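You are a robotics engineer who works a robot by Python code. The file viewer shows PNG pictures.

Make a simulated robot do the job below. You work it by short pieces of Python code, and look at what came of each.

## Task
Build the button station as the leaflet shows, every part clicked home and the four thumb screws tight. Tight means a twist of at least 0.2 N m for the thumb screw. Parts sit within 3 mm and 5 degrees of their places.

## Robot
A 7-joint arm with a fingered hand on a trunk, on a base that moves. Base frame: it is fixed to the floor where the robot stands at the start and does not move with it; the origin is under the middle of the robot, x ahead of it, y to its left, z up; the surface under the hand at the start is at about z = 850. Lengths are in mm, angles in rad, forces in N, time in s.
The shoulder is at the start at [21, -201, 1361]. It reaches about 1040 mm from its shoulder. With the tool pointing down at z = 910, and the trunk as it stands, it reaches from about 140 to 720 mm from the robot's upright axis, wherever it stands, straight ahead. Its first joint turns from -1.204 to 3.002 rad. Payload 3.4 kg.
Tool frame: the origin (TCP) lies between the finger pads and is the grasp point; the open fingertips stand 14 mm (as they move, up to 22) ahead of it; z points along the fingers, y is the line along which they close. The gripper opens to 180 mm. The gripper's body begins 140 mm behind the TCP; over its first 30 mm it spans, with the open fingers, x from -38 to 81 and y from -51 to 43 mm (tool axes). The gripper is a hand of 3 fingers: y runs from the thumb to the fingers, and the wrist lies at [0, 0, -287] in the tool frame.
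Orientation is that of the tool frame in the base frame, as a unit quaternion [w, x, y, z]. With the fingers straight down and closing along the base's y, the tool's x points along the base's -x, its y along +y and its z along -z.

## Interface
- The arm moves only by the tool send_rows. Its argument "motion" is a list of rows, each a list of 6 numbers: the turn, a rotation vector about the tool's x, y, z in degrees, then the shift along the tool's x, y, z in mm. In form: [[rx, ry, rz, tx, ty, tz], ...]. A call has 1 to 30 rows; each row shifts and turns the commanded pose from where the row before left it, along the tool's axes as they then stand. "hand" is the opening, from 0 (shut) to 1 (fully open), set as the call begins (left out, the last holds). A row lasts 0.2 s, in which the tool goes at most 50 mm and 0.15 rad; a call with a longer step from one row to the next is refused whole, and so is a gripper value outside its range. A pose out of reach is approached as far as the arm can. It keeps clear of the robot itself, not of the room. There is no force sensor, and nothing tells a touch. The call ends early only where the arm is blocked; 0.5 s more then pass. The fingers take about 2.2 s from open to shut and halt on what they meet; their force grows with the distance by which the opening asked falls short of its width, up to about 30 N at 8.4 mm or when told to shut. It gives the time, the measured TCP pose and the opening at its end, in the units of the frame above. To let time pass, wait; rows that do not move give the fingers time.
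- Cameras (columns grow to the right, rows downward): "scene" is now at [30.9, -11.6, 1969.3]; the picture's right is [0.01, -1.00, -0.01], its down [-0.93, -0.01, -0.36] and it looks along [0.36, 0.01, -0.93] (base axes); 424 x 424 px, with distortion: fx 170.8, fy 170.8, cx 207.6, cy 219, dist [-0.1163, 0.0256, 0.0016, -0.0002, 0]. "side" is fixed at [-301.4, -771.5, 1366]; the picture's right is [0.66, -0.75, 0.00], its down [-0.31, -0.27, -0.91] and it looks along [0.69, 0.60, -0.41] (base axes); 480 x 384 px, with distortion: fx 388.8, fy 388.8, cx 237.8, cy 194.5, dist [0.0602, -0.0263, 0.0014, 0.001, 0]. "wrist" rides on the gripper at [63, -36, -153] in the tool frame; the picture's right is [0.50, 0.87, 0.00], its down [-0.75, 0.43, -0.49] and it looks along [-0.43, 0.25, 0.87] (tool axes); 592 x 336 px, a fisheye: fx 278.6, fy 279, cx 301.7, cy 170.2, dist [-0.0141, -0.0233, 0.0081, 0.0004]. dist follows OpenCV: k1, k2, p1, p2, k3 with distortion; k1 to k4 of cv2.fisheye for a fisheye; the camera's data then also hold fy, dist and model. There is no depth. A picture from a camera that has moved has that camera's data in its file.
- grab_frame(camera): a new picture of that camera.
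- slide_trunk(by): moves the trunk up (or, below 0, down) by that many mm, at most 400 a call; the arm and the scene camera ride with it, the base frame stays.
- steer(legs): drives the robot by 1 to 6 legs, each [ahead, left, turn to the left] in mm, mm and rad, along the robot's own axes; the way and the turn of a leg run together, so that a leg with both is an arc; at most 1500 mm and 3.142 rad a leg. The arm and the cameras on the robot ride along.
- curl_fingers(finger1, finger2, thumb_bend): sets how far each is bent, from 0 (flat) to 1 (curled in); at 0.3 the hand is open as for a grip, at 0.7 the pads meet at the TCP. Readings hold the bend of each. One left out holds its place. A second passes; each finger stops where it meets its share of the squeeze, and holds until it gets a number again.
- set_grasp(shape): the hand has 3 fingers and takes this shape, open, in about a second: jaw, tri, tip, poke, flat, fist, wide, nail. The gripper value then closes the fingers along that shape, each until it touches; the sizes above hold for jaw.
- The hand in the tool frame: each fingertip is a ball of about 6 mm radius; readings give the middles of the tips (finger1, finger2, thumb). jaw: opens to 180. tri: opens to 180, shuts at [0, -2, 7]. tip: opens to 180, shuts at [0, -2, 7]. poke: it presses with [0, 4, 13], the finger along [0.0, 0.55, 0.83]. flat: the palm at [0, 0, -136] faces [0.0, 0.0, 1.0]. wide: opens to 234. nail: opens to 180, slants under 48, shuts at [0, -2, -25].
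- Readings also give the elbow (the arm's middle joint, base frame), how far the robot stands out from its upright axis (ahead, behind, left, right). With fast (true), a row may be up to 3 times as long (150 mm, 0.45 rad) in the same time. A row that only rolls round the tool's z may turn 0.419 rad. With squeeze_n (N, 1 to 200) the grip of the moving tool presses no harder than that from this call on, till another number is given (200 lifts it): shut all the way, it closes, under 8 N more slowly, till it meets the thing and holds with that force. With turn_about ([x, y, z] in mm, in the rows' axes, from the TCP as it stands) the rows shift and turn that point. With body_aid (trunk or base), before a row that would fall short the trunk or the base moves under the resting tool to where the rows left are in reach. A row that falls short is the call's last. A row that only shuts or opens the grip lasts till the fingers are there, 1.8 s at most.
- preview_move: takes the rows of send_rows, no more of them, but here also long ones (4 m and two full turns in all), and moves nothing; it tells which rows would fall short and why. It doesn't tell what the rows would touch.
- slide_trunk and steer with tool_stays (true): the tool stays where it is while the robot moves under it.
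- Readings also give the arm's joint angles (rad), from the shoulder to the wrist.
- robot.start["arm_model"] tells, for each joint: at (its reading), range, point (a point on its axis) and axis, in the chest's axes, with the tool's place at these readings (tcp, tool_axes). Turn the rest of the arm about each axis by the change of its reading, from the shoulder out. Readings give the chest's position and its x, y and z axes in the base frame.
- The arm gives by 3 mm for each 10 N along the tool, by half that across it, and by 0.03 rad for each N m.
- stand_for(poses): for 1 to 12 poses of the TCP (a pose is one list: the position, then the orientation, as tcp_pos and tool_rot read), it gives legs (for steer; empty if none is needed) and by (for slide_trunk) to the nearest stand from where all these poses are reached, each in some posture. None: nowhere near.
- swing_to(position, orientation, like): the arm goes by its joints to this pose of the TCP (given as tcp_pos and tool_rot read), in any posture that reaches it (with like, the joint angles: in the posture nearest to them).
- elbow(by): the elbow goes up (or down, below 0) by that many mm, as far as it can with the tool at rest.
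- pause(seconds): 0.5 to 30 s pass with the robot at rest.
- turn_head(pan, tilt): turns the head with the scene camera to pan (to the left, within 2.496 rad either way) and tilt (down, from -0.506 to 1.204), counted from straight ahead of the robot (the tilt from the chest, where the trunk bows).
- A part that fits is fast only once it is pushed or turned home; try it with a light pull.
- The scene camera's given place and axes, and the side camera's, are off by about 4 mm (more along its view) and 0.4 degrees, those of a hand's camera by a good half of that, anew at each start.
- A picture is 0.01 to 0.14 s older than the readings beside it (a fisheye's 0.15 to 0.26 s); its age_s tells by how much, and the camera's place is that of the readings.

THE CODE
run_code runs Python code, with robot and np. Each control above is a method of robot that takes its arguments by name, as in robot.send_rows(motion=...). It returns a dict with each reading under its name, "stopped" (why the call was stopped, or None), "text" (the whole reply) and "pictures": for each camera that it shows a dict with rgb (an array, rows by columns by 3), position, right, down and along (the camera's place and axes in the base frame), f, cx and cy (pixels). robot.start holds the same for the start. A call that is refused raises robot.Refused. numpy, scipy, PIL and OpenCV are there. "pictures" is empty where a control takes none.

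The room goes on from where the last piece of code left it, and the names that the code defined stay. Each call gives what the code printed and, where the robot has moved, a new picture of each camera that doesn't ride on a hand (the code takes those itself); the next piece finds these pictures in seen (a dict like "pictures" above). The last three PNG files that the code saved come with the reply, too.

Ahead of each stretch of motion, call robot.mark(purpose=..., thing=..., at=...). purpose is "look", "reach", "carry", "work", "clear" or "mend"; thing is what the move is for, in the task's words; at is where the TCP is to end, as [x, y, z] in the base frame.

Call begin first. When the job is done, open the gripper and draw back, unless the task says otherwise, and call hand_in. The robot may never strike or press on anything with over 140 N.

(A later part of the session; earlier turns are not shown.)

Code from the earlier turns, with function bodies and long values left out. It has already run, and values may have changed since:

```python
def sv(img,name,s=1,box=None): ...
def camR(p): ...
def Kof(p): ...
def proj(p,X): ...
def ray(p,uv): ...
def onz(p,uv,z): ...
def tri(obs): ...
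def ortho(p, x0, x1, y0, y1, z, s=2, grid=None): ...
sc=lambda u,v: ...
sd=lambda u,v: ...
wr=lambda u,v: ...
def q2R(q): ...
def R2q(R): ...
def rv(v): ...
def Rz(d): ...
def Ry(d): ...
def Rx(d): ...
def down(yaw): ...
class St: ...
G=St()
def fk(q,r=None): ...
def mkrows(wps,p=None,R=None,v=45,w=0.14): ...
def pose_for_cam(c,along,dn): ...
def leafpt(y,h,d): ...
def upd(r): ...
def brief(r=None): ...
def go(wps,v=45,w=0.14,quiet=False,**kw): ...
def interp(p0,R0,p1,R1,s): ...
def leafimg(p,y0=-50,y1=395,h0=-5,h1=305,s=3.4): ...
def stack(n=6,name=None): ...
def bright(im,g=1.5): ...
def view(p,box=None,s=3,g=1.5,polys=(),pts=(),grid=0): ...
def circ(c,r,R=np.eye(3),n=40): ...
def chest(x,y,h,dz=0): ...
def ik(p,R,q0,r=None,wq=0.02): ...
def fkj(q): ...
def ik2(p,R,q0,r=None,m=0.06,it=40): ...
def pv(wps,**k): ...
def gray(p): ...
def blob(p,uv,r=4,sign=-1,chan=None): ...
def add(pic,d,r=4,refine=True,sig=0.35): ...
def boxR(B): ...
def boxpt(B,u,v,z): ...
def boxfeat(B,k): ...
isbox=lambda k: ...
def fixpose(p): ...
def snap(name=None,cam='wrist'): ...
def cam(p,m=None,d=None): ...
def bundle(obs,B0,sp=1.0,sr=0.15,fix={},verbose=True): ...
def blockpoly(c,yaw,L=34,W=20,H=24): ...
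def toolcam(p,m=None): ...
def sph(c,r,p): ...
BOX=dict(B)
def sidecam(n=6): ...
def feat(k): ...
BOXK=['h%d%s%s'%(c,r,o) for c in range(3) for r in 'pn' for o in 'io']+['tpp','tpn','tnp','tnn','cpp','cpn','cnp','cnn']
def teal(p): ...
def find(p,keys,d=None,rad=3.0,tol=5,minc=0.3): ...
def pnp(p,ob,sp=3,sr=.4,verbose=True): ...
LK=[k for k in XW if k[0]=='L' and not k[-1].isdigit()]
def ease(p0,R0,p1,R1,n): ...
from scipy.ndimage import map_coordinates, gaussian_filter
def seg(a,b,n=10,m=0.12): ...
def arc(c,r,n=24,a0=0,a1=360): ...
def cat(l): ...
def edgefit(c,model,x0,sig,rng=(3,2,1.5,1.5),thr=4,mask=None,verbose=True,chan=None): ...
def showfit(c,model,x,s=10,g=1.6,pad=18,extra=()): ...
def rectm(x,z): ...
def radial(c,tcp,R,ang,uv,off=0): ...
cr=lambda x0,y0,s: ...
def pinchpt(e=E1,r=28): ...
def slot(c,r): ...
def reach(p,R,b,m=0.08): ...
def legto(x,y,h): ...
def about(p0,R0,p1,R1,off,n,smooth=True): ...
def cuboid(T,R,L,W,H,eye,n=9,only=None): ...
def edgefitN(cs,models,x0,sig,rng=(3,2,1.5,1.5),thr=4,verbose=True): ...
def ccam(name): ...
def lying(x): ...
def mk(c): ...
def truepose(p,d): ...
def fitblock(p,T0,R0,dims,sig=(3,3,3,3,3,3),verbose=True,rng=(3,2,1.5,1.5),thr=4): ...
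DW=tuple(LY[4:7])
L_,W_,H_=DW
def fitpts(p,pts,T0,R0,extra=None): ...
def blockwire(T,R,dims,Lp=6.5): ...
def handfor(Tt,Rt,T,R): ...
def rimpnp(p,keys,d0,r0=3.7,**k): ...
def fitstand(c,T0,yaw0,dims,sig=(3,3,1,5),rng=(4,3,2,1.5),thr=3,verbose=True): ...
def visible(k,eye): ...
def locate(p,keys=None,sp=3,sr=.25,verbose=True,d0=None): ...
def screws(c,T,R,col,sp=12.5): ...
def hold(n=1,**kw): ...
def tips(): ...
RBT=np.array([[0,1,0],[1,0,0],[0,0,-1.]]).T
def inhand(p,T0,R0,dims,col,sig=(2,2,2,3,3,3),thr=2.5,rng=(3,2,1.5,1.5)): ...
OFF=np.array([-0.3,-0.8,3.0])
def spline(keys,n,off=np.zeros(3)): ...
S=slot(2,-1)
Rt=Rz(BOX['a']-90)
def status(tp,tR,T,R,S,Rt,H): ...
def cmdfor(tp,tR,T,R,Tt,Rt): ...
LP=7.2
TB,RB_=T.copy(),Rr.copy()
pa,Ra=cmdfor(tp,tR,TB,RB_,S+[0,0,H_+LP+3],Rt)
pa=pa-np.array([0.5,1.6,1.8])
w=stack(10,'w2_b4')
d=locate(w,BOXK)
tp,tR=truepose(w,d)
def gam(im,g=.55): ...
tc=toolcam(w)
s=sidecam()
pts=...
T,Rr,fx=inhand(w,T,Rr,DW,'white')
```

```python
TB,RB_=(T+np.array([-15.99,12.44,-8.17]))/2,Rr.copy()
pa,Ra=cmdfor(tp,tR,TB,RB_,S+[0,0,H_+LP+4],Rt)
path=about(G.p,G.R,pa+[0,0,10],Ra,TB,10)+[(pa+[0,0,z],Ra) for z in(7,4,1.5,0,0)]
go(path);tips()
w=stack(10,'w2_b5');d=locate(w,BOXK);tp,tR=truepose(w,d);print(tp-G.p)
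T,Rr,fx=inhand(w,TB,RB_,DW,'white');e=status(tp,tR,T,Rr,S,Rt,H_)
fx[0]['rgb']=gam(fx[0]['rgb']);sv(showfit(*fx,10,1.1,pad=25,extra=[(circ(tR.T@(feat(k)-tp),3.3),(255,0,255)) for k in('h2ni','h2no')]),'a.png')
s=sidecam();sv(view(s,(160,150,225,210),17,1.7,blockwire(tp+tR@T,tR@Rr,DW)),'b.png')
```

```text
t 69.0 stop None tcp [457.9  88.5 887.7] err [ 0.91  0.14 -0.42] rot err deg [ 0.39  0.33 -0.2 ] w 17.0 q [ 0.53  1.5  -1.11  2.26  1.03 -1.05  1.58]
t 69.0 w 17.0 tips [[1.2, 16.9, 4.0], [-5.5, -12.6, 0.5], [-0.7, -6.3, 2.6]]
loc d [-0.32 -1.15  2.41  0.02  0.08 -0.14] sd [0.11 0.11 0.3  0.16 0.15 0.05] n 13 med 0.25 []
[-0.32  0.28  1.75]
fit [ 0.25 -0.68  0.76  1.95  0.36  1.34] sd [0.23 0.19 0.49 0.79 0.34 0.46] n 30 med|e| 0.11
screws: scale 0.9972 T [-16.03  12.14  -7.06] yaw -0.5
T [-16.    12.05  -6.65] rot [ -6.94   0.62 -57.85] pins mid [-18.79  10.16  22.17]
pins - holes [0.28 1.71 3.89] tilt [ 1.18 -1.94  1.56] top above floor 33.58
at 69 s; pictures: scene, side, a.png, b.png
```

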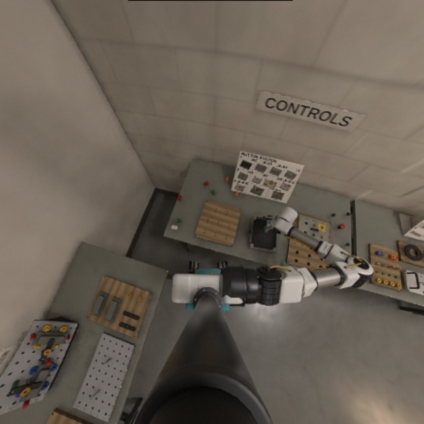

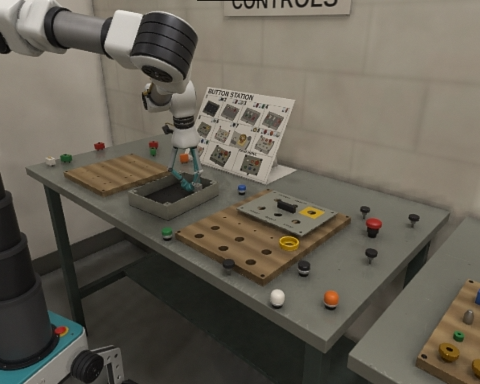

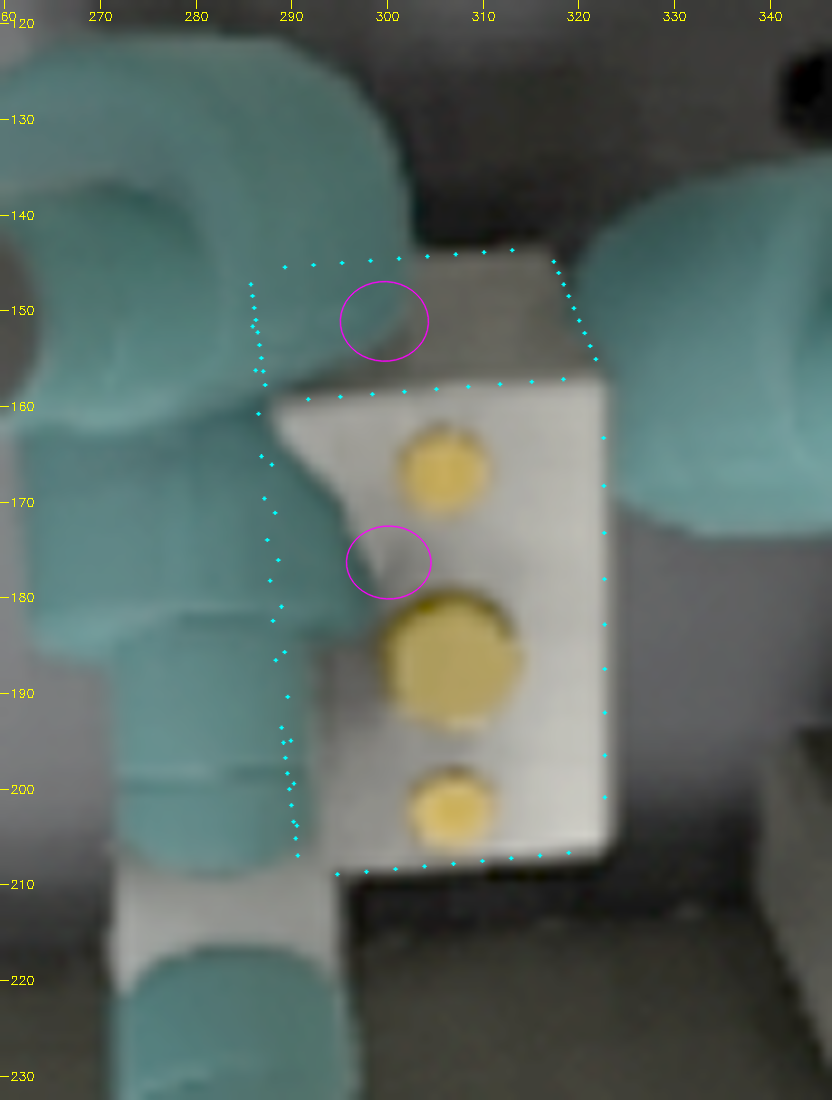

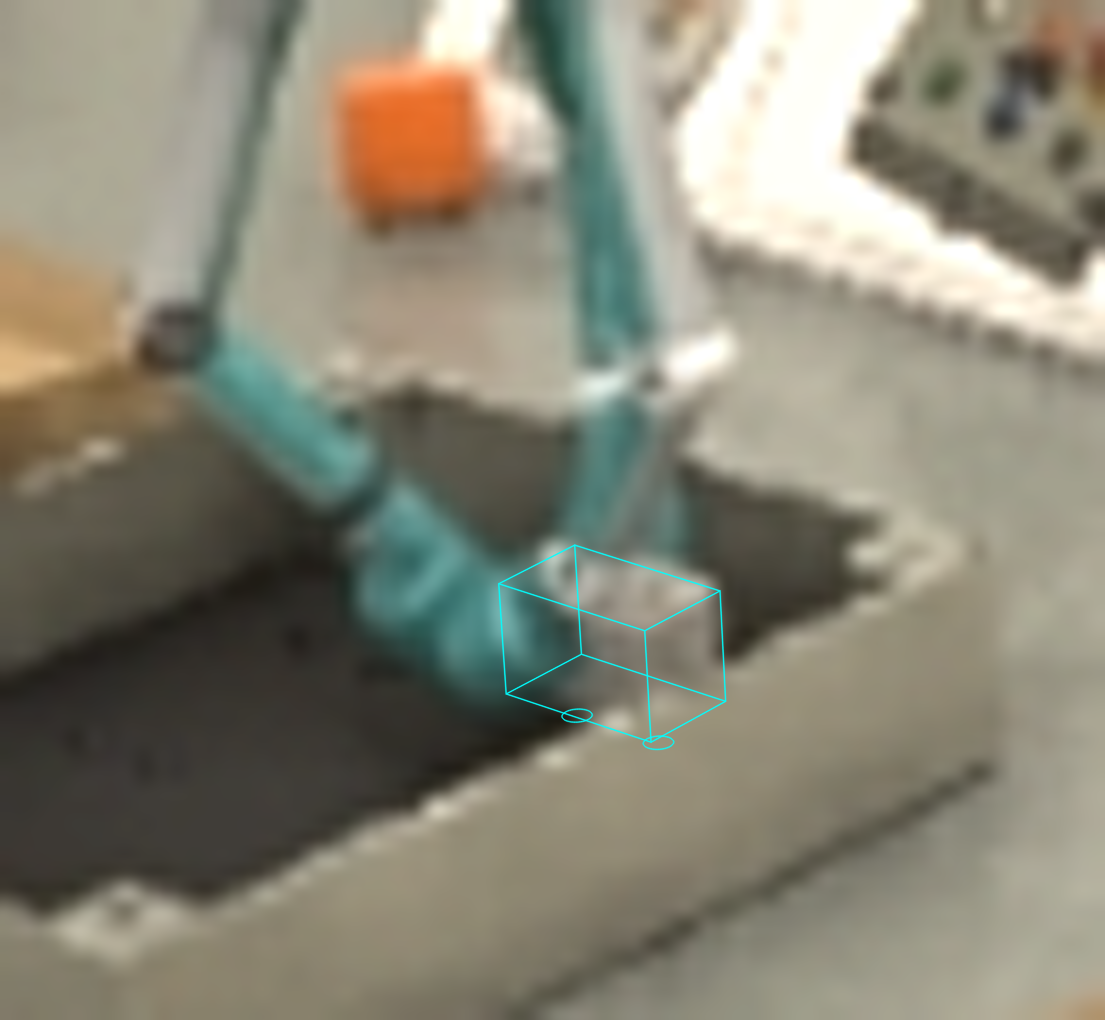

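```python
TB,RB_=T.copy(),Rr.copy()
pa,Ra=cmdfor(tp,tR,TB,RB_,S+[0,0,H_+LP+3],Rz(.3)@Rt)
go([(pa+[0,0,z],Ra) for z in(0,-1.5,-3,-4.5,-6,-6)]);tips()
w=stack(10,'w2_b6');d=locate(w,BOXK);tp,tR=truepose(w,d);print(tp-G.p)
T,Rr,fx=inhand(w,TB,RB_,DW,'white');e=status(tp,tR,T,Rr,S,Rt,H_)
fx[0]['rgb']=gam(fx[0]['rgb']);sv(showfit(*fx,10,1.1,pad=25,extra=[(circ(tR.T@(feat(k)-tp),3.3),(255,0,255)) for k in('h2ni','h2no')]),'a.png')
```

```text
t 70.7 stop None tcp [459.1  87.7 882.3] err [1.15 0.49 1.36] rot err deg [ 0.02 -0.01 -0.29] w 17.0 q [ 0.55  1.46 -1.11  2.24  1.04 -1.11  1.59]
t 70.7 w 17.0 tips [[1.2, 16.9, 4.0], [-5.9, -12.6, 0.5], [-0.5, -6.0, 2.6]]
loc d [-1.42  0.07  2.58  0.02  0.06 -0.16] sd [0.09 0.12 0.28 0.18 0.14 0.06] n 13 med 0.2 [('tpp', [-0.8, -0.3])]
[0.25 0.27 3.12]
fit [ 0.51 -0.4  -1.19 -0.31 -1.24 -0.04] sd [0.22 0.19 0.48 0.8  0.34 0.47] n 30 med|e| 0.12
screws: scale 0.9954 T [-15.24  11.67  -8.5 ] yaw -0.34
T [-15.48  11.64  -7.84] rot [ -7.85  -0.36 -57.81] pins mid [-18.89   9.96  20.93]
pins - holes [ 0.28 -0.2  -0.31] tilt [-1.53 -0.06  0.11] top above floor 29.4
at 71 s; pictures: scene, side, a.png
```

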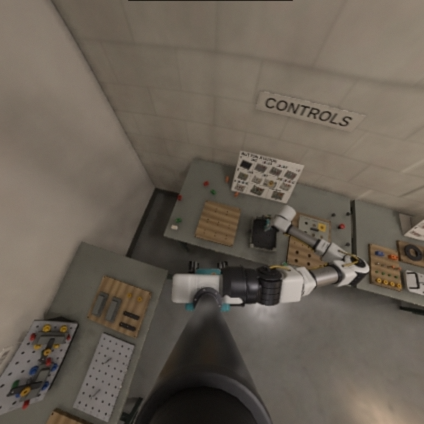

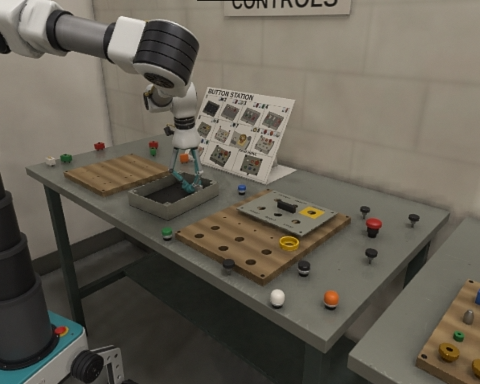

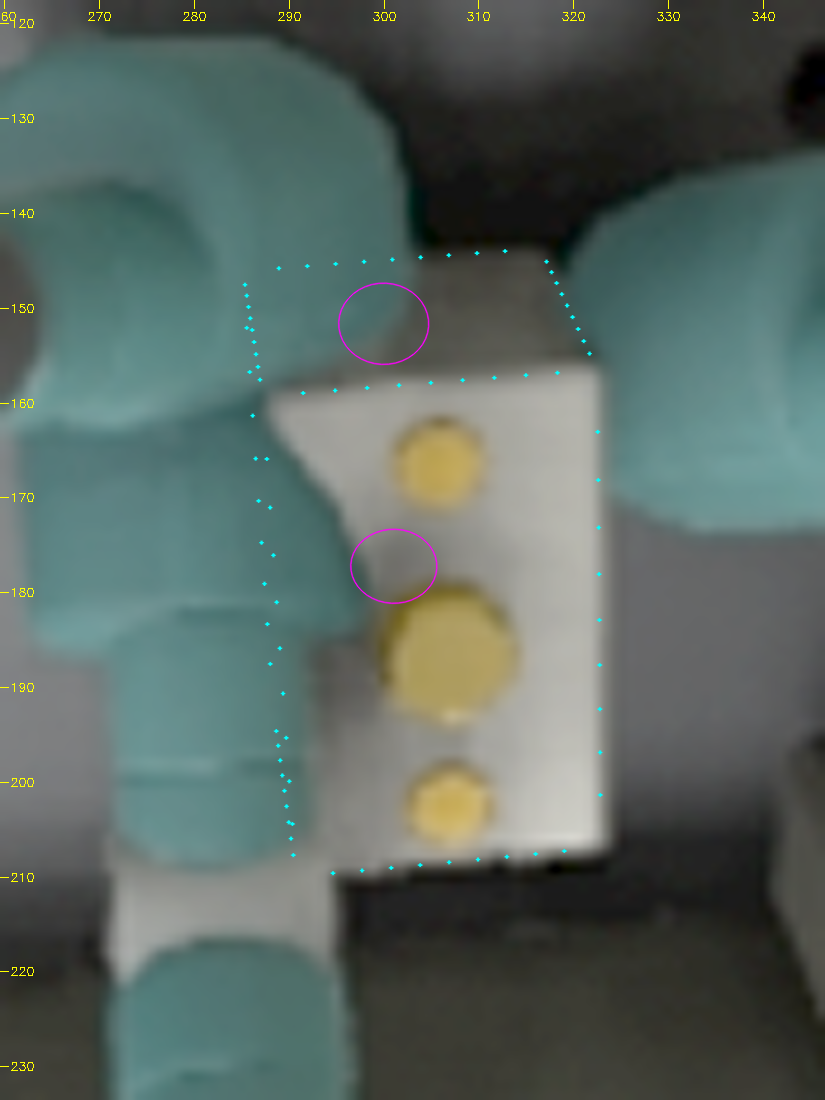

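```python
def check(name,col,dims,T0,R0,S,Rt,n=8,show=True,keys=None):
    w=stack(n,name);d=locate(w,BOXK);tp,tR=truepose(w,d);print('pic - cmd',tp-G.p)
    T,Rr,fx=inhand(w,T0,R0,dims,col);e=status(tp,tR,T,Rr,S,Rt,dims[2])
    if show:
        fx[0]['rgb']=gam(fx[0]['rgb']);sv(showfit(*fx,8,1.1,pad=25,extra=[(circ(tR.T@(S+Rt@[a,0,0]-tp),3.3),(255,0,255)) for a in(-10,10)]),'a.png')
    return w,tp,tR,T,Rr,e
go([(G.p+[0,0,z],G.R) for z in(-1.5,-3,-4,-4)]);tips()
w,tp,tR,T,Rr,e=check('w2_b7','white',DW,T,Rr,S,Rt)
```

```text
t 71.7 stop None tcp [458.4  88.4 880.9] err [0.45 1.19 3.96] rot err deg [ 0.08 -0.1  -0.29] w 17.2 q [ 0.54  1.46 -1.11  2.23  1.04 -1.11  1.59]
t 71.7 w 17.2 tips [[0.3, 17.2, 2.9], [-6.0, -13.9, -0.3], [-0.5, -6.0, 2.6]]
loc d [-0.36  1.08  1.41  0.07  0.09 -0.26] sd [0.08 0.11 0.21 0.15 0.11 0.05] n 13 med 0.26 [('tpp', [-1.0, -0.4])]
pic - cmd [0.81 0.75 5.75]
fit [-0.46 -0.08 -0.18  5.68 -1.6   1.51] sd [0.25 0.22 0.52 0.62 0.4  0.48] n 34 med|e| 0.21
screws: scale 0.9957 T [-15.94  11.36  -8.67] yaw -2.27
T [-15.95  11.57  -8.02] rot [ -3.46  -4.56 -56.06] pins mid [-18.47  12.73  20.87]
pins - holes [ 3.6  -0.63 -1.4 ] tilt [-2.62 -5.9   1.76] top above floor 28.13
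at 72 s; pictures: scene, side, a.png
```

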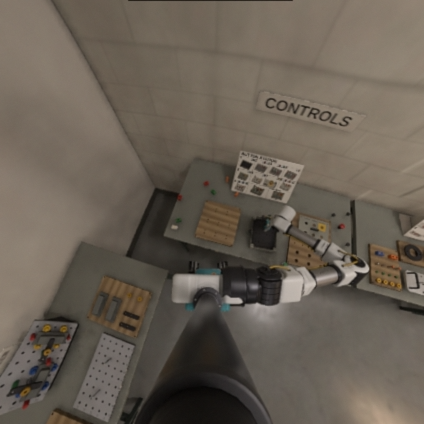

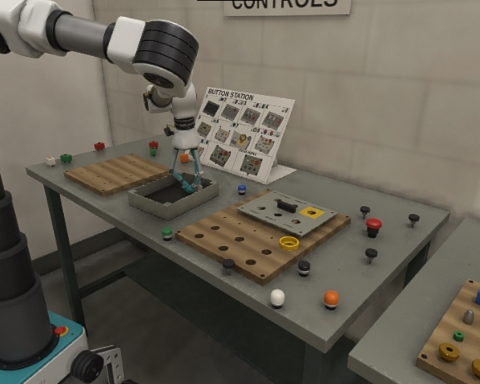

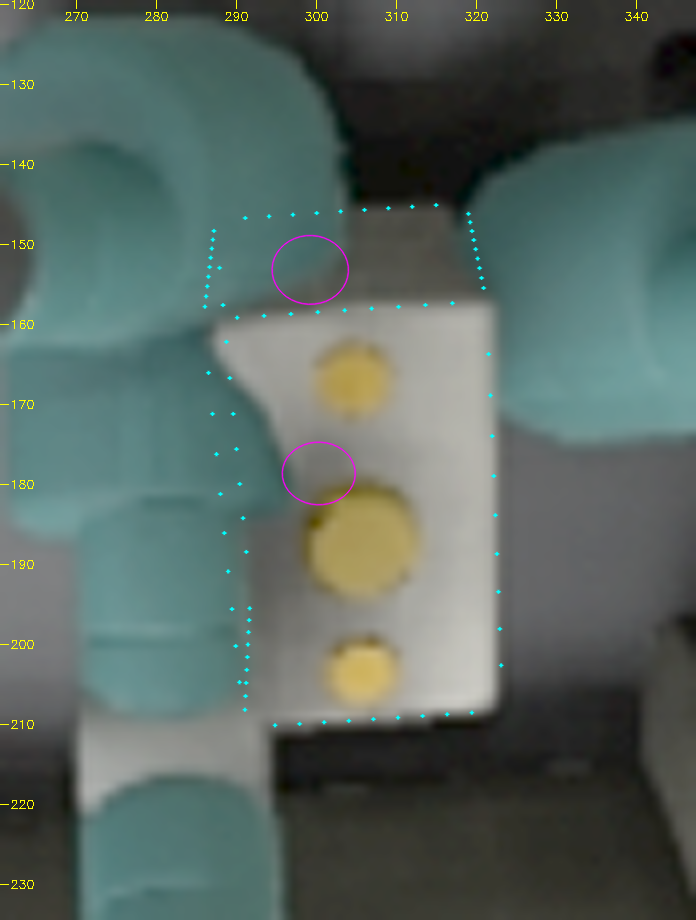

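```python
def teal(p):
    a=gaussian_filter(p['rgb'].astype(float),(.7,.7,0)); return (a[...,1]-a[...,0]>0.13*a[...,1]+1.5)&(a[...,2]-a[...,0]>0.10*a[...,1]+1)
go([(G.p+[0,0,z],G.R) for z in(-1.5,-3,-4,-4)]);tips()
w,tp,tR,T,Rr,e=check('w2_b8','white',DW,T,RB_,S,Rt)
```

```text
t 72.9 stop None tcp [460.5  89.2 877.2] err [2.55 1.99 4.26] rot err deg [ 0.09 -0.36 -0.14] w 17.9 q [ 0.54  1.45 -1.11  2.23  1.03 -1.11  1.59]
t 72.9 w 17.9 tips [[0.9, 15.9, 3.3], [-6.0, -13.9, -0.3], [-0.5, -6.0, 2.6]]
loc d [-0.63  0.12  1.25  0.09 -0.01 -0.2 ] sd [0.08 0.09 0.21 0.15 0.11 0.04] n 13 med 0.27 [('tpp', [-1.0, -0.2])]
pic - cmd [0.85 1.49 7.51]
fit [ 0.74 -0.32 -1.3  -1.58 -4.61 -0.78] sd [0.28 0.22 0.56 0.92 0.46 0.57] n 27 med|e| 0.13
screws: scale 0.9909 T [-14.87  10.69 -10.7 ] yaw 0.16
T [-15.21  11.25  -9.31] rot [-10.73  -2.85 -58.32] pins mid [-20.39   9.92  19.21]
pins - holes [ 0.08 -0.44 -2.32] tilt [-5.06  0.74 -0.52] top above floor 27.28
at 73 s; pictures: scene, side, a.png
```

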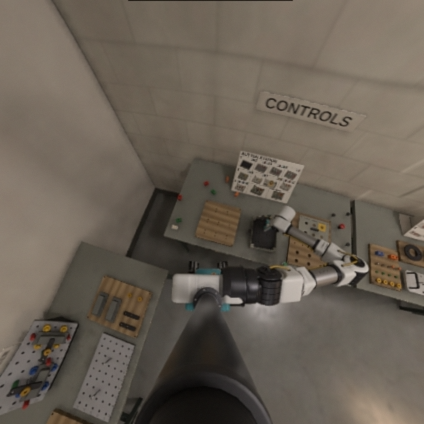

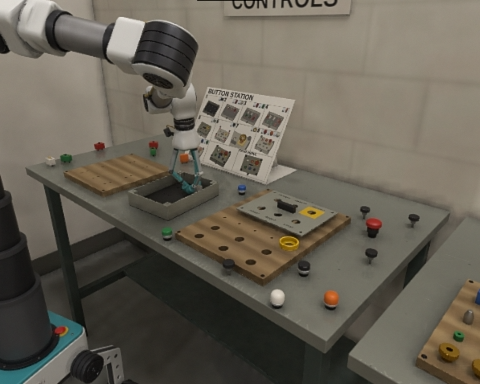

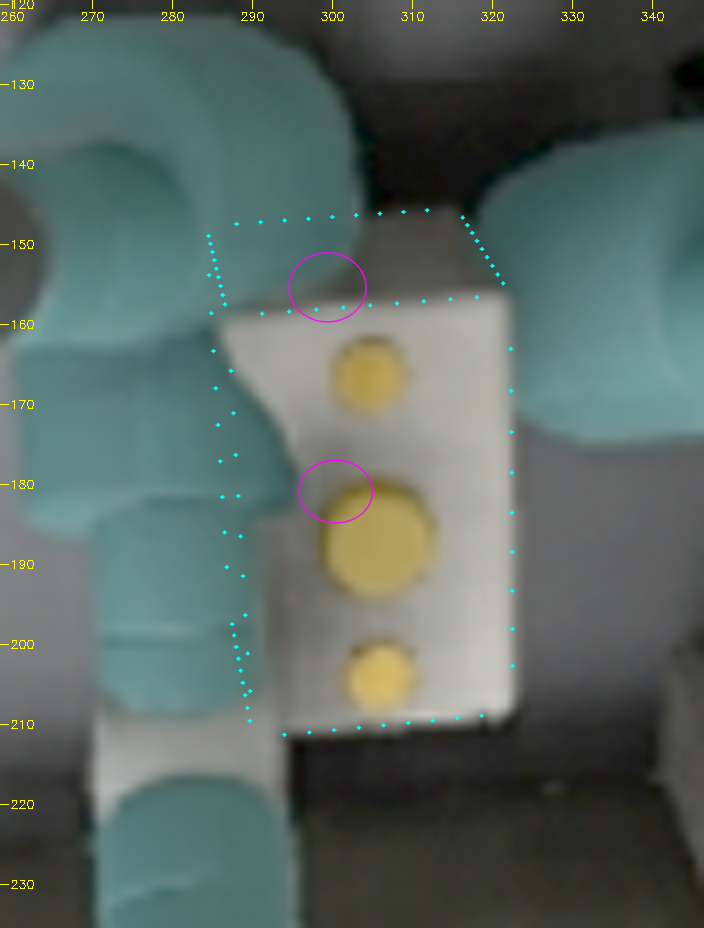

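```python
piv=G.p+(S+Rt@[-10,0,0]-tp)+[0,0,4]
Rk=rv(np.radians(8)*boxR(BOX)[:,0])
pa=piv+Rk@(G.p-piv)+[0,0,-1.5];Ra=Rk@G.R
go(ease(G.p,G.R,pa,Ra,5)+[(pa,Ra)]);tips()
w,tp,tR,T,Rr,e=check('w2_b9','white',DW,T,Rr,S,Rt)
```

```text
t 74.3 stop None tcp [459.9  88.4 878.9] err [1.8  3.33 6.02] rot err deg [-0.11 -0.25  0.01] w 18.0 q [ 0.52  1.52 -1.1   2.18  1.19 -0.92  1.46]
t 74.3 w 18.0 tips [[0.9, 15.9, 3.3], [-6.0, -13.9, -0.3], [-0.5, -6.0, 2.6]]
loc d [ 0.24 -0.19  1.07 -0.55  0.01 -0.32] sd [0.08 0.11 0.25 0.14 0.12 0.05] n 13 med 0.3 []
pic - cmd [1.27 2.5  7.32]
fit [ 1.3  -0.79 -1.91 -1.23 -5.66  0.74] sd [0.31 0.24 0.6  1.09 0.56 0.68] n 27 med|e| 0.23
screws: scale 0.992 T [-13.46  10.03 -12.4 ] yaw -0.86
T [-13.91  10.45 -11.22] rot [-14.73  -7.29 -57.07] pins mid [-21.79  10.12  16.71]
pins - holes [-0.28 -0.51 -3.04] tilt [-3.39  2.22  0.48] top above floor 26.6
at 74 s; pictures: scene, side, a.png
```

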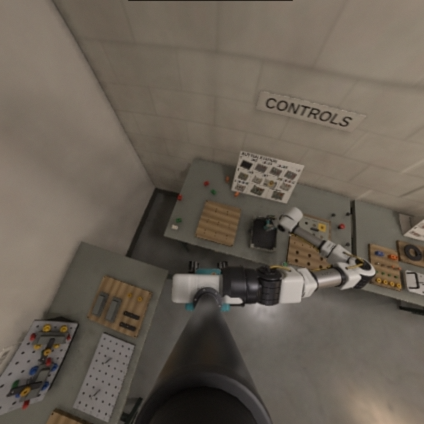

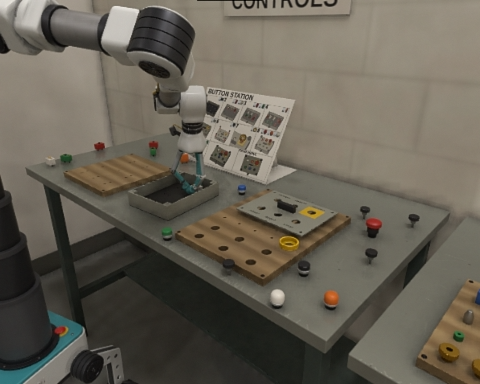

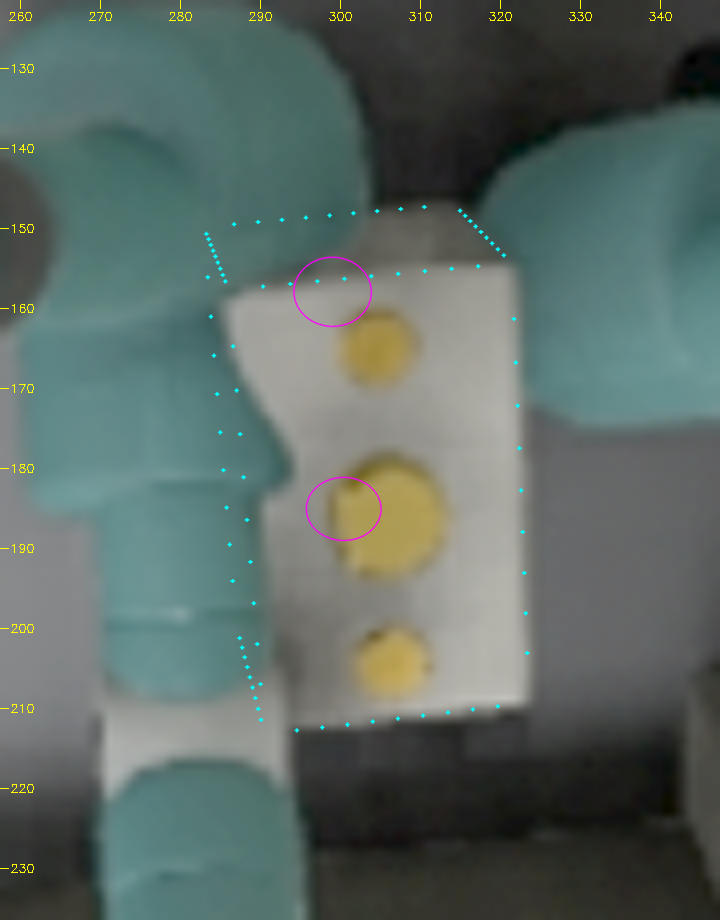

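```python
sy=-Rt[:,1]
go([(G.p+[1.2,2.1,3.8]+1.5*sy,G.R),(G.p+[1.2,2.1,3.8]+3.5*sy,G.R)],hand=0,squeeze_n=14);tips()
go([(G.p+2*sy,G.R),(G.p+4*sy,G.R),(G.p+4*sy,G.R)],hand=0,squeeze_n=8);tips()
w=stack(6,'w2_b10');d=locate(w,BOXK);tp,tR=truepose(w,d);print(tp-G.p)
tc=toolcam(w);tc['rgb']=gam(tc['rgb'])
T0=tR.T@(S+[0,0,26.6]-tp)
sv(view(tc,(240,100,380,240),7,1.1,[sph(t,6,tc) for t in w['tips']]+[(a,(255,255,0)) for a in blockwire(T0,tR.T@Rt,DW)],grid=10),'a.png')
```

```text
t 75.3 stop None tcp [458.7  87.5 878.8] err [2.89 0.58 2.12] rot err deg [ 0.09 -0.11 -0.13] w 17.1 q [ 0.52  1.52 -1.1   2.19  1.19 -0.92  1.47]
t 75.3 w 17.1 tips [[0.7, 17.2, 1.2], [-6.1, -13.3, 1.0], [-0.5, -6.0, 2.6]]
t 76.6 stop None tcp [454.7  87.4 879.4] err [2.88 0.76 2.72] rot err deg [ 0.02 -0.14 -0.49] w 18.2 q [ 0.52  1.53 -1.1   2.2   1.18 -0.91  1.48]
t 76.6 w 18.2 tips [[4.1, 18.1, 5.0], [-5.9, -9.3, 1.5], [0.1, -8.5, 2.7]]
loc d [-0.55  0.33  1.83  0.14 -0.06 -0.13] sd [0.08 0.1  0.22 0.14 0.12 0.04] n 13 med 0.27 []
[3.04 0.23 4.21]
at 77 s; pictures: scene, side, a.png
```

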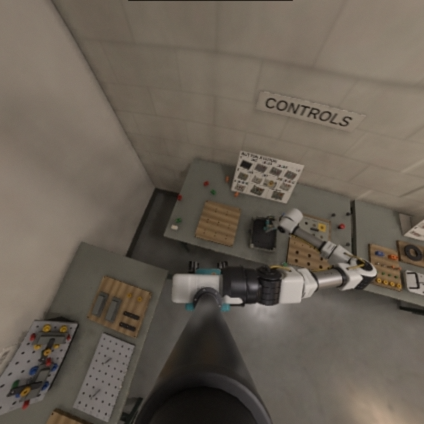

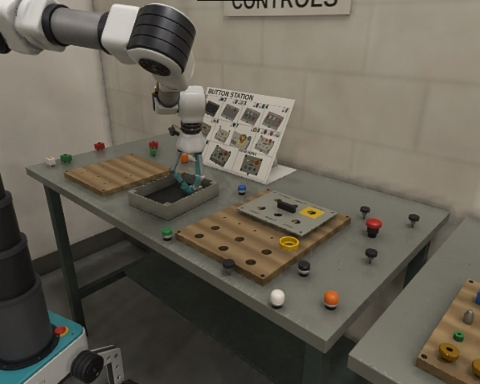

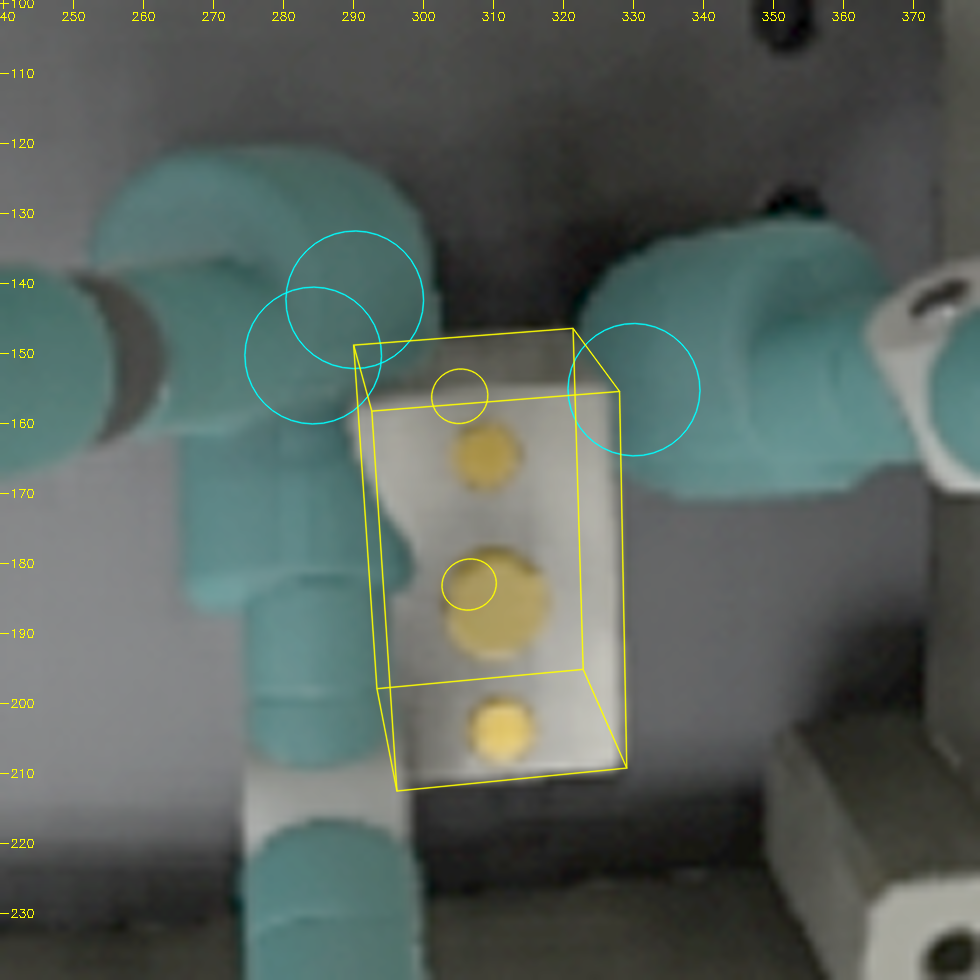

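```python
go([(G.p+4*sy,G.R),(G.p+7.5*sy,G.R),(G.p+9*sy,G.R),(G.p+9*sy,G.R)],hand=25/180);tips()
w=stack(4,'w2_b11');d=locate(w,BOXK);tp,tR=truepose(w,d);print(tp-G.p)
tc=toolcam(w);tc['rgb']=gam(tc['rgb'])
T0=tR.T@(S+[0,0,26.6]-tp)
for t in w['tips']: print('tip in block',Rt.T@(tp+tR@t-S-[0,0,26.6]))
sv(view(tc,(240,100,380,240),7,1.1,[sph(t,6,tc) for t in w['tips']]+[(a,(255,255,0)) for a in blockwire(T0,tR.T@Rt,DW)],grid=10),'a.png')
```

```text
t 78.0 stop None tcp [445.1  85.3 877.4] err [ 2.26 -0.71  0.72] rot err deg [ 0.1  -0.11 -0.22] w 25.2 q [ 0.5   1.55 -1.11  2.22  1.16 -0.9   1.49]
t 78.0 w 25.2 tips [[10.3, 25.0, 4.8], [-9.2, -8.6, 2.1], [0.9, -10.5, 3.1]]
loc d [-1.11 -0.13  1.7   0.17  0.05 -0.27] sd [0.08 0.08 0.2  0.13 0.13 0.04] n 13 med 0.25 []
[ 2.9  -0.13  2.54]
tip in block [-15.52  13.94 -11.73]
tip in block [-16.83 -24.95 -13.2 ]
tip in block [-26.37 -21.18 -12.02]
at 78 s; pictures: scene, side, a.png
```

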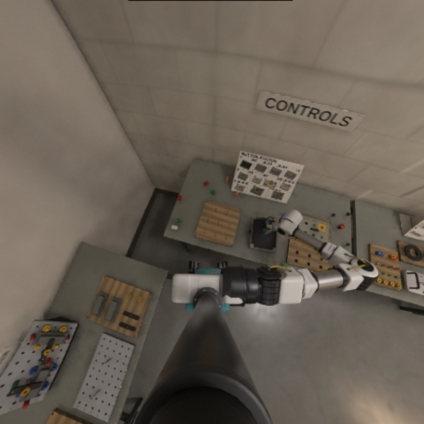

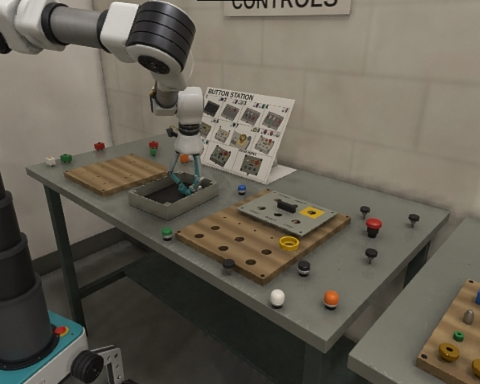

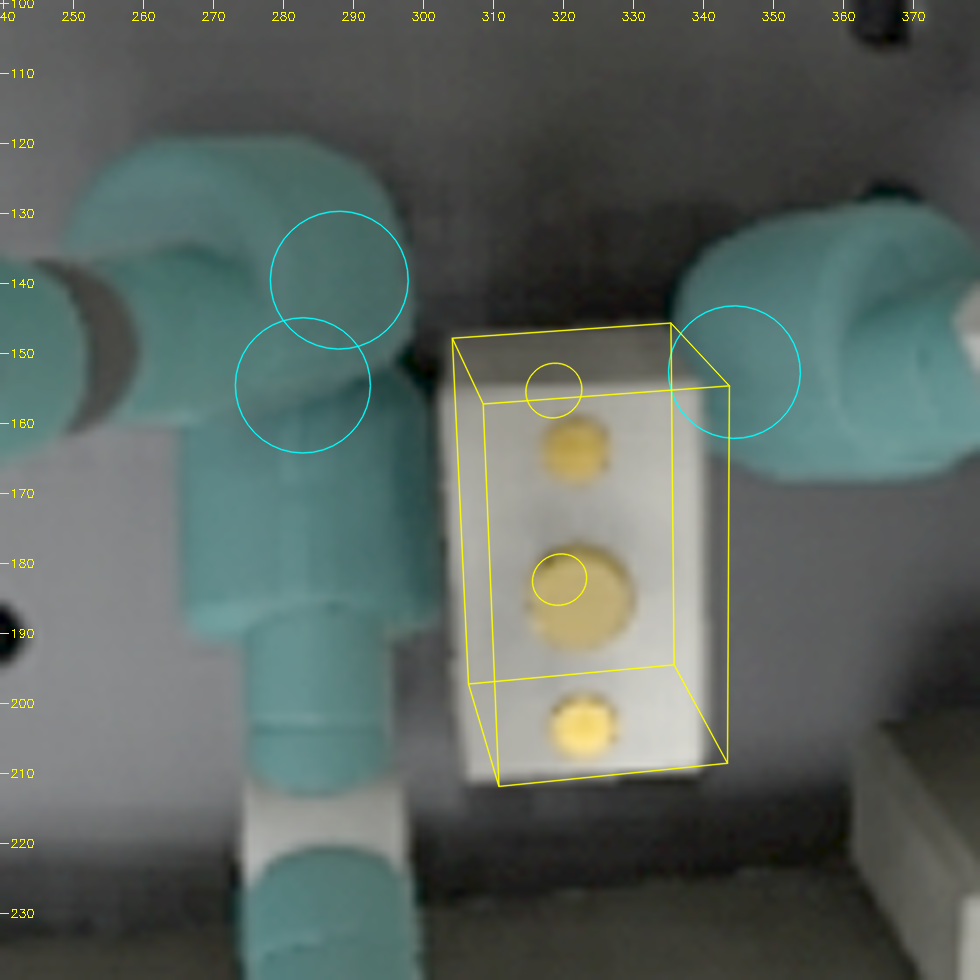

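```python
go([(G.p-3*sy,G.R),(G.p-6*sy+[0,0,1],G.R),(G.p-6*sy+[0,0,1],G.R)],hand=32/180);tips()
w=stack(4,'w2_b12');d=locate(w,BOXK);tp,tR=truepose(w,d);print(tp-G.p)
tc=toolcam(w);tc['rgb']=gam(tc['rgb'])
T0=tR.T@(S+[0,0,26.6]-tp)
for t in w['tips']: print('tip in block',Rt.T@(tp+tR@t-S-[0,0,26.6]))
sv(view(tc,(240,100,380,240),7,1.1,[sph(t,6,tc) for t in w['tips']]+[(a,(255,255,0)) for a in blockwire(T0,tR.T@Rt,DW)],grid=10),'a.png')
```

```text
t 79.3 stop None tcp [445.4  87.6 878.5] err [-3.43  1.17  0.82] rot err deg [-0.03  0.38 -0.5 ] w 32.0 q [ 0.51  1.54 -1.11  2.22  1.18 -0.92  1.49]
t 79.3 w 32.0 tips [[20.1, 11.5, 7.6], [-19.2, 8.3, 7.4], [-0.2, -22.3, 6.8]]
loc d [-0.03 -1.11  2.1   0.16 -0.11 -0.22] sd [0.09 0.09 0.19 0.14 0.12 0.05] n 12 med 0.28 []
[-2.56  1.3   2.34]
tip in block [-33.09   8.6  -11.71]
tip in block [ -2.35 -14.74 -19.74]
tip in block [-34.28 -30.69 -14.9 ]
at 79 s; pictures: scene, side, a.png
```

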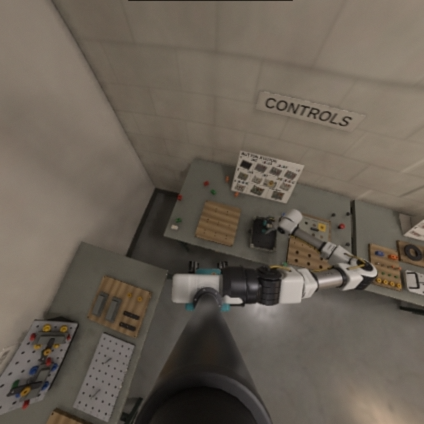

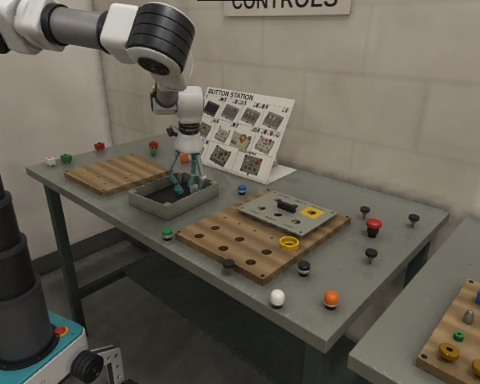

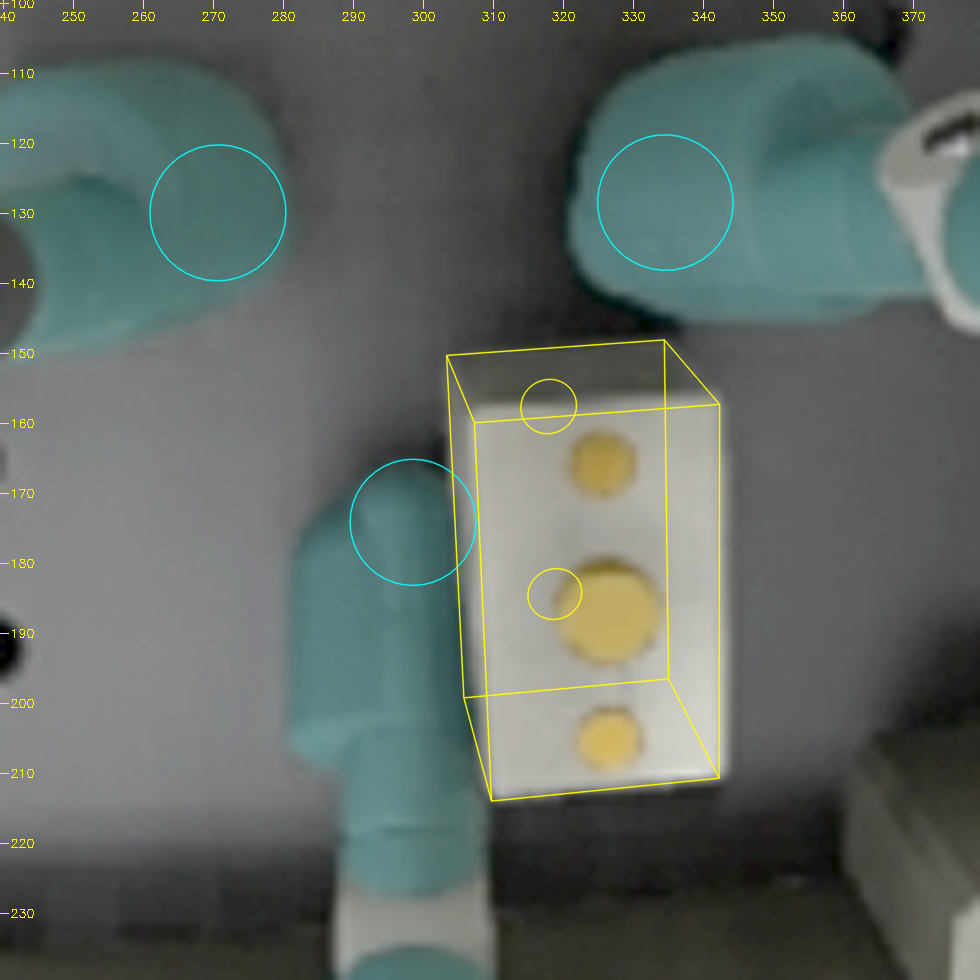

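```python
go([(G.p+5*sy,G.R),(G.p+9.5*sy+[0,0,1],G.R),(G.p+10*sy+[0,0,8],G.R),(G.p+10*sy+[0,0,25],G.R),(G.p+8*sy+[0,0,42],G.R)]);tips()
Rg=down(BOX['a']-180)
robot.mark(purpose='work',thing='white lamp block',at=(S+[0,0,36]).tolist())
go(ease(G.p,G.R,S+[0,0,68]-OFF,Rg,8),hand=0,squeeze_n=20);hold(1);tips()
w=stack(6,'w2_b13');d=locate(w,BOXK);tp,tR=truepose(w,d);print(tp-G.p)
T,Rr,fx=inhand(w,tR.T@(S+[0,0,26.6]-tp),tR.T@Rt,DW,None);status(tp,tR,T,Rr,S,Rt,H_)
c=cam(w,None,d);c['rgb']=gam(c['rgb'])
sv(view(c,None,2.5,1.1,[sph(tp+tR@t,6,c) for t in w['tips']]+[(a,(255,255,0)) for a in blockwire(S+[0,0,26.6],Rt,DW)]+[circ(feat(k),3.3) for k in LK],grid=20),'a.png')
s=sidecam();sv(view(s,(120,150,225,225),12,1.7,blockwire(S+[0,0,26.6],Rt,DW)+[circ(feat(k),3.3) for k in BOXK[-4:]]),'b.png')
```

```text
t 80.8 stop None tcp [441.4  85.  919.9] err [ 0.55 -0.86  0.22] rot err deg [-0.02  0.09 -0.21] w 33.0 q [ 0.54  1.62 -1.06  2.29  1.25 -0.95  1.48]
t 80.8 w 33.0 tips [[20.7, 10.8, 8.3], [-19.5, 12.4, 7.3], [-0.2, -22.3, 6.8]]
t 83.6 stop None tcp [460.6  69.6 925.8] err [ 0.1   1.42 -1.01] rot err deg [ 0.35 -0.1  -0.04] w 0.2 q [ 0.6   1.45 -0.97  2.21  1.26 -1.33  2.51]
t 83.9 w 0.2 tips [[2.8, 2.7, 6.9], [-3.6, 2.2, 5.9], [-0.7, -4.0, 5.0]]
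loc d [ 1.16 -0.81  1.5   0.02 -0.36 -0.15] sd [0.13 0.17 0.25 0.13 0.1  0.06] n 12 med 0.26 []
[0.67 0.19 1.92]
fit [ 1.9  -2.2   0.53 -3.38 -4.95  0.38] sd [0.55 0.21 2.07 0.41 0.36 0.36] n 46 med|e| 0.19
T [ 0.58 -1.15 40.84] rot [-3.77 -5.14  0.65] pins mid [-1.31  1.46 69.68]
pins - holes [ 0.2  -0.36 -3.47] tilt [-5.18  3.02  0.38] top above floor 26.09
at 84 s; pictures: scene, side, a.png, b.png
```

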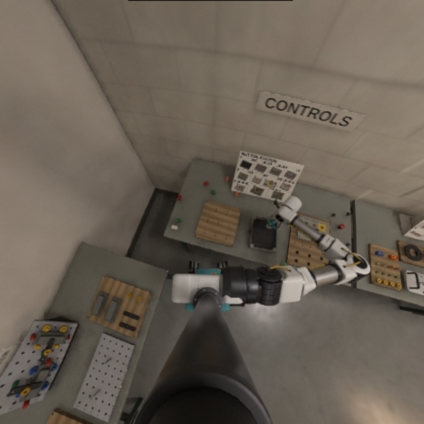

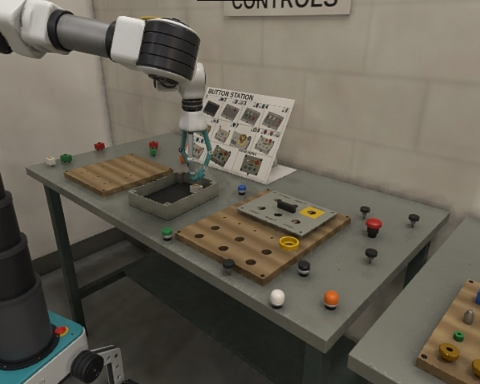

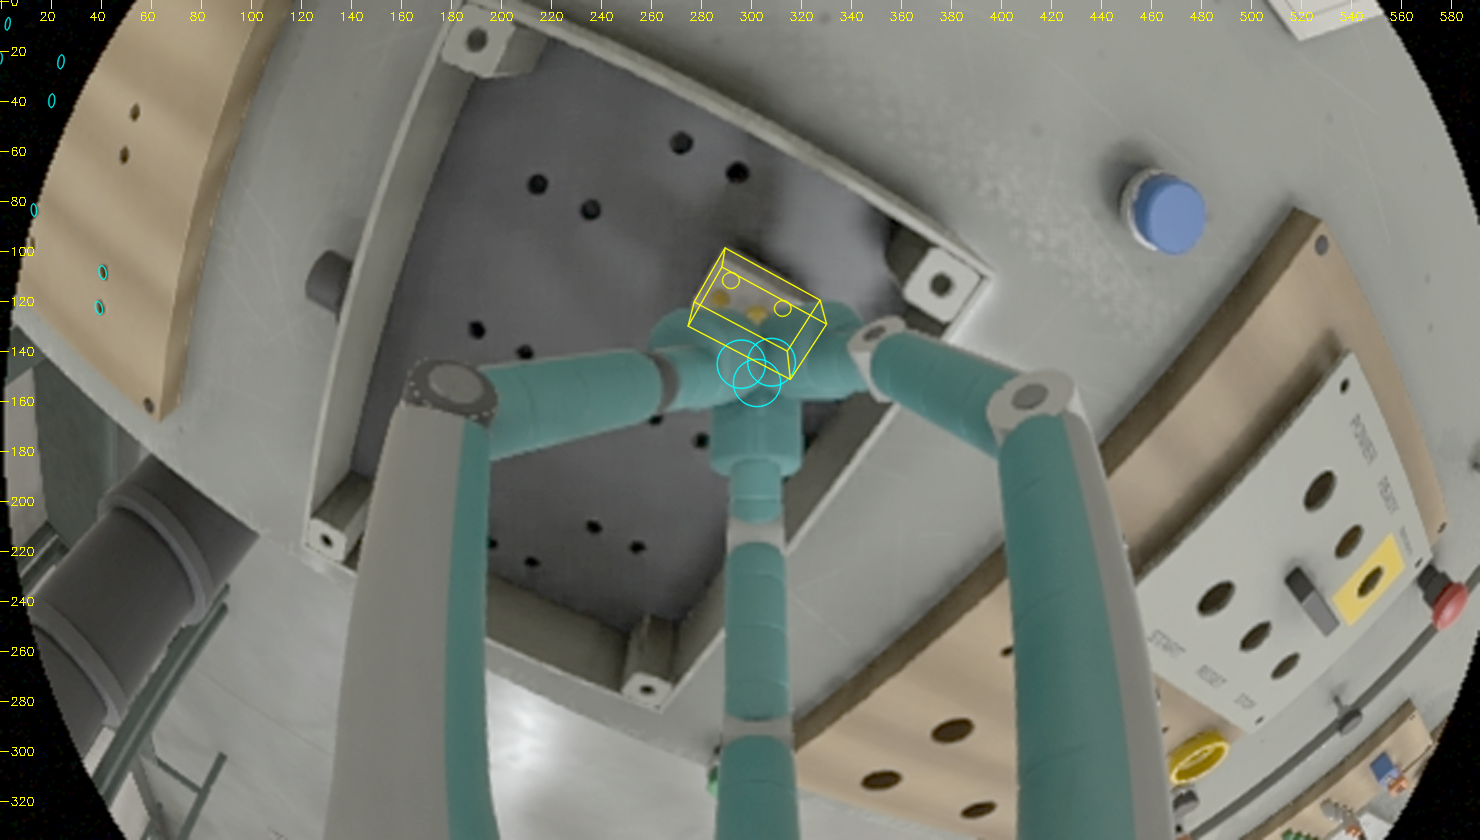

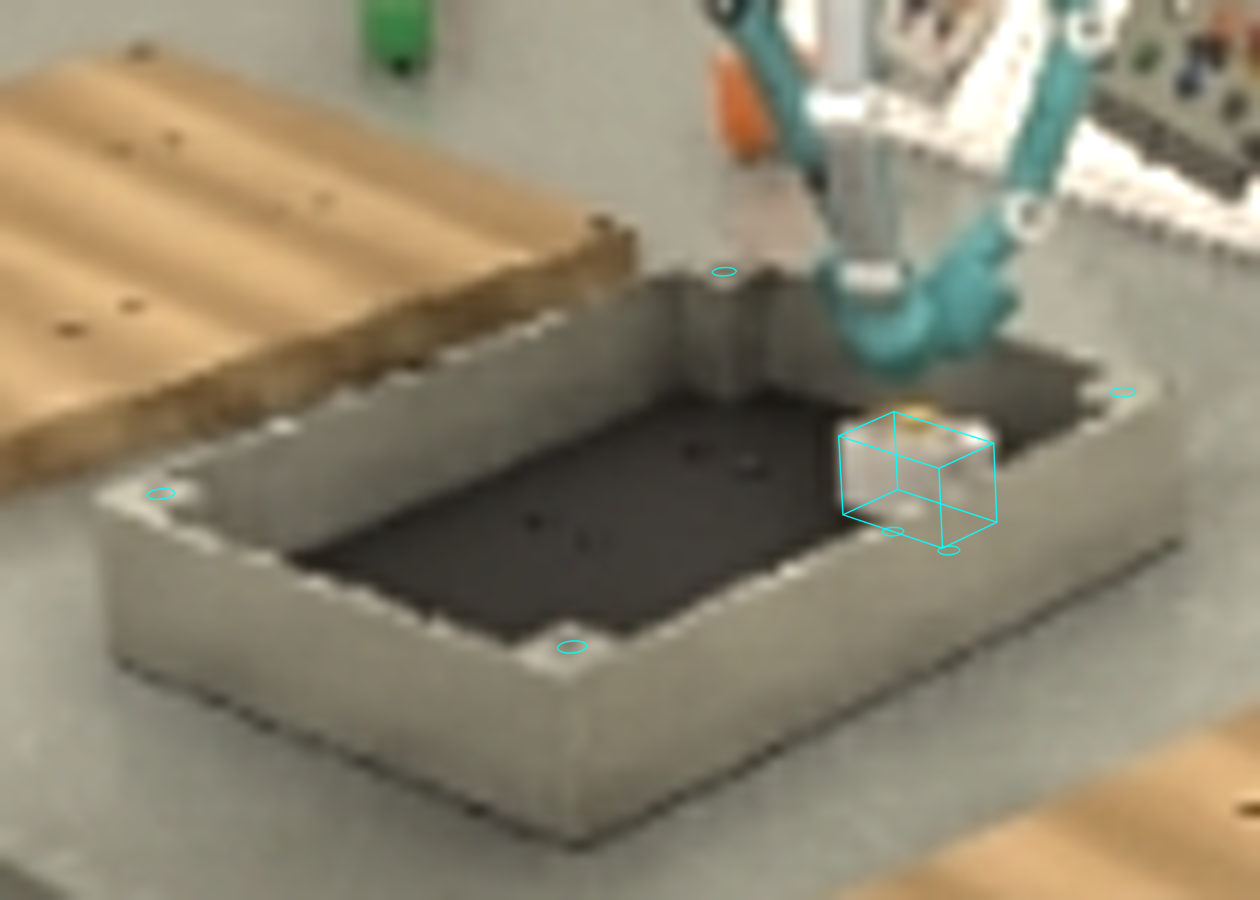

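```python
OFF=np.array([0.5,0,2.0])
base=S+Rt@[1.5,0,0]-OFF
def press(base,hs,R=None,first=None):
    R=G.R if R is None else R
    for i,h in enumerate(hs):
        p=base+[0,0,h]
        go((ease(G.p,G.R,p,R,first or 5) if i==0 else [(G.p/2+p/2,R),(p,R)])+[(p,R)],quiet=True)
        w=stack(3);d=locate(w,BOXK,verbose=False);tp,tR=truepose(w,d)
        print('h',h,'pic tcp above floor',round(tp[2]-BOX['zf'],1),'lag',tp-G.p-OFF,'read lag',G.mp-G.p,'tips',G.r['fingertips'])
    return w,d
w,d=press(base,[35,30,26])
c=cam(w,None,d);c['rgb']=gam(c['rgb'])
sv(view(c,(240,90,380,220),7,1.1,[(a,(255,255,0)) for a in blockwire(S+[0,0,22.5],Rt,DW)],grid=20),'a.png')
s=sidecam();sv(view(s,(170,160,225,210),20,1.7,blockwire(S+[0,0,22.5],Rt,DW)),'b.png')
```

```text
h 35 pic tcp above floor 42.3 lag [2.03 0.02 7.3 ] read lag [1.79 0.51 4.89] tips [[0.3, 3.7, 5.9], [-5.5, 0.6, 6.7], [-0.7, -4.0, 5.0]]
h 30 pic tcp above floor 40.0 lag [ 1.63  0.41 10.  ] read lag [1.99 0.81 9.59] tips [[0.0, 3.6, 5.3], [-5.5, 0.6, 6.7], [-0.7, -4.0, 5.0]]
h 26 pic tcp above floor 39.8 lag [ 1.74  0.45 13.76] read lag [ 2.09  0.81 13.39] tips [[0.0, 3.6, 5.3], [-5.5, 0.6, 6.7], [-0.5, -3.7, 5.1]]
at 87 s; pictures: scene, side, a.png, b.png
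```

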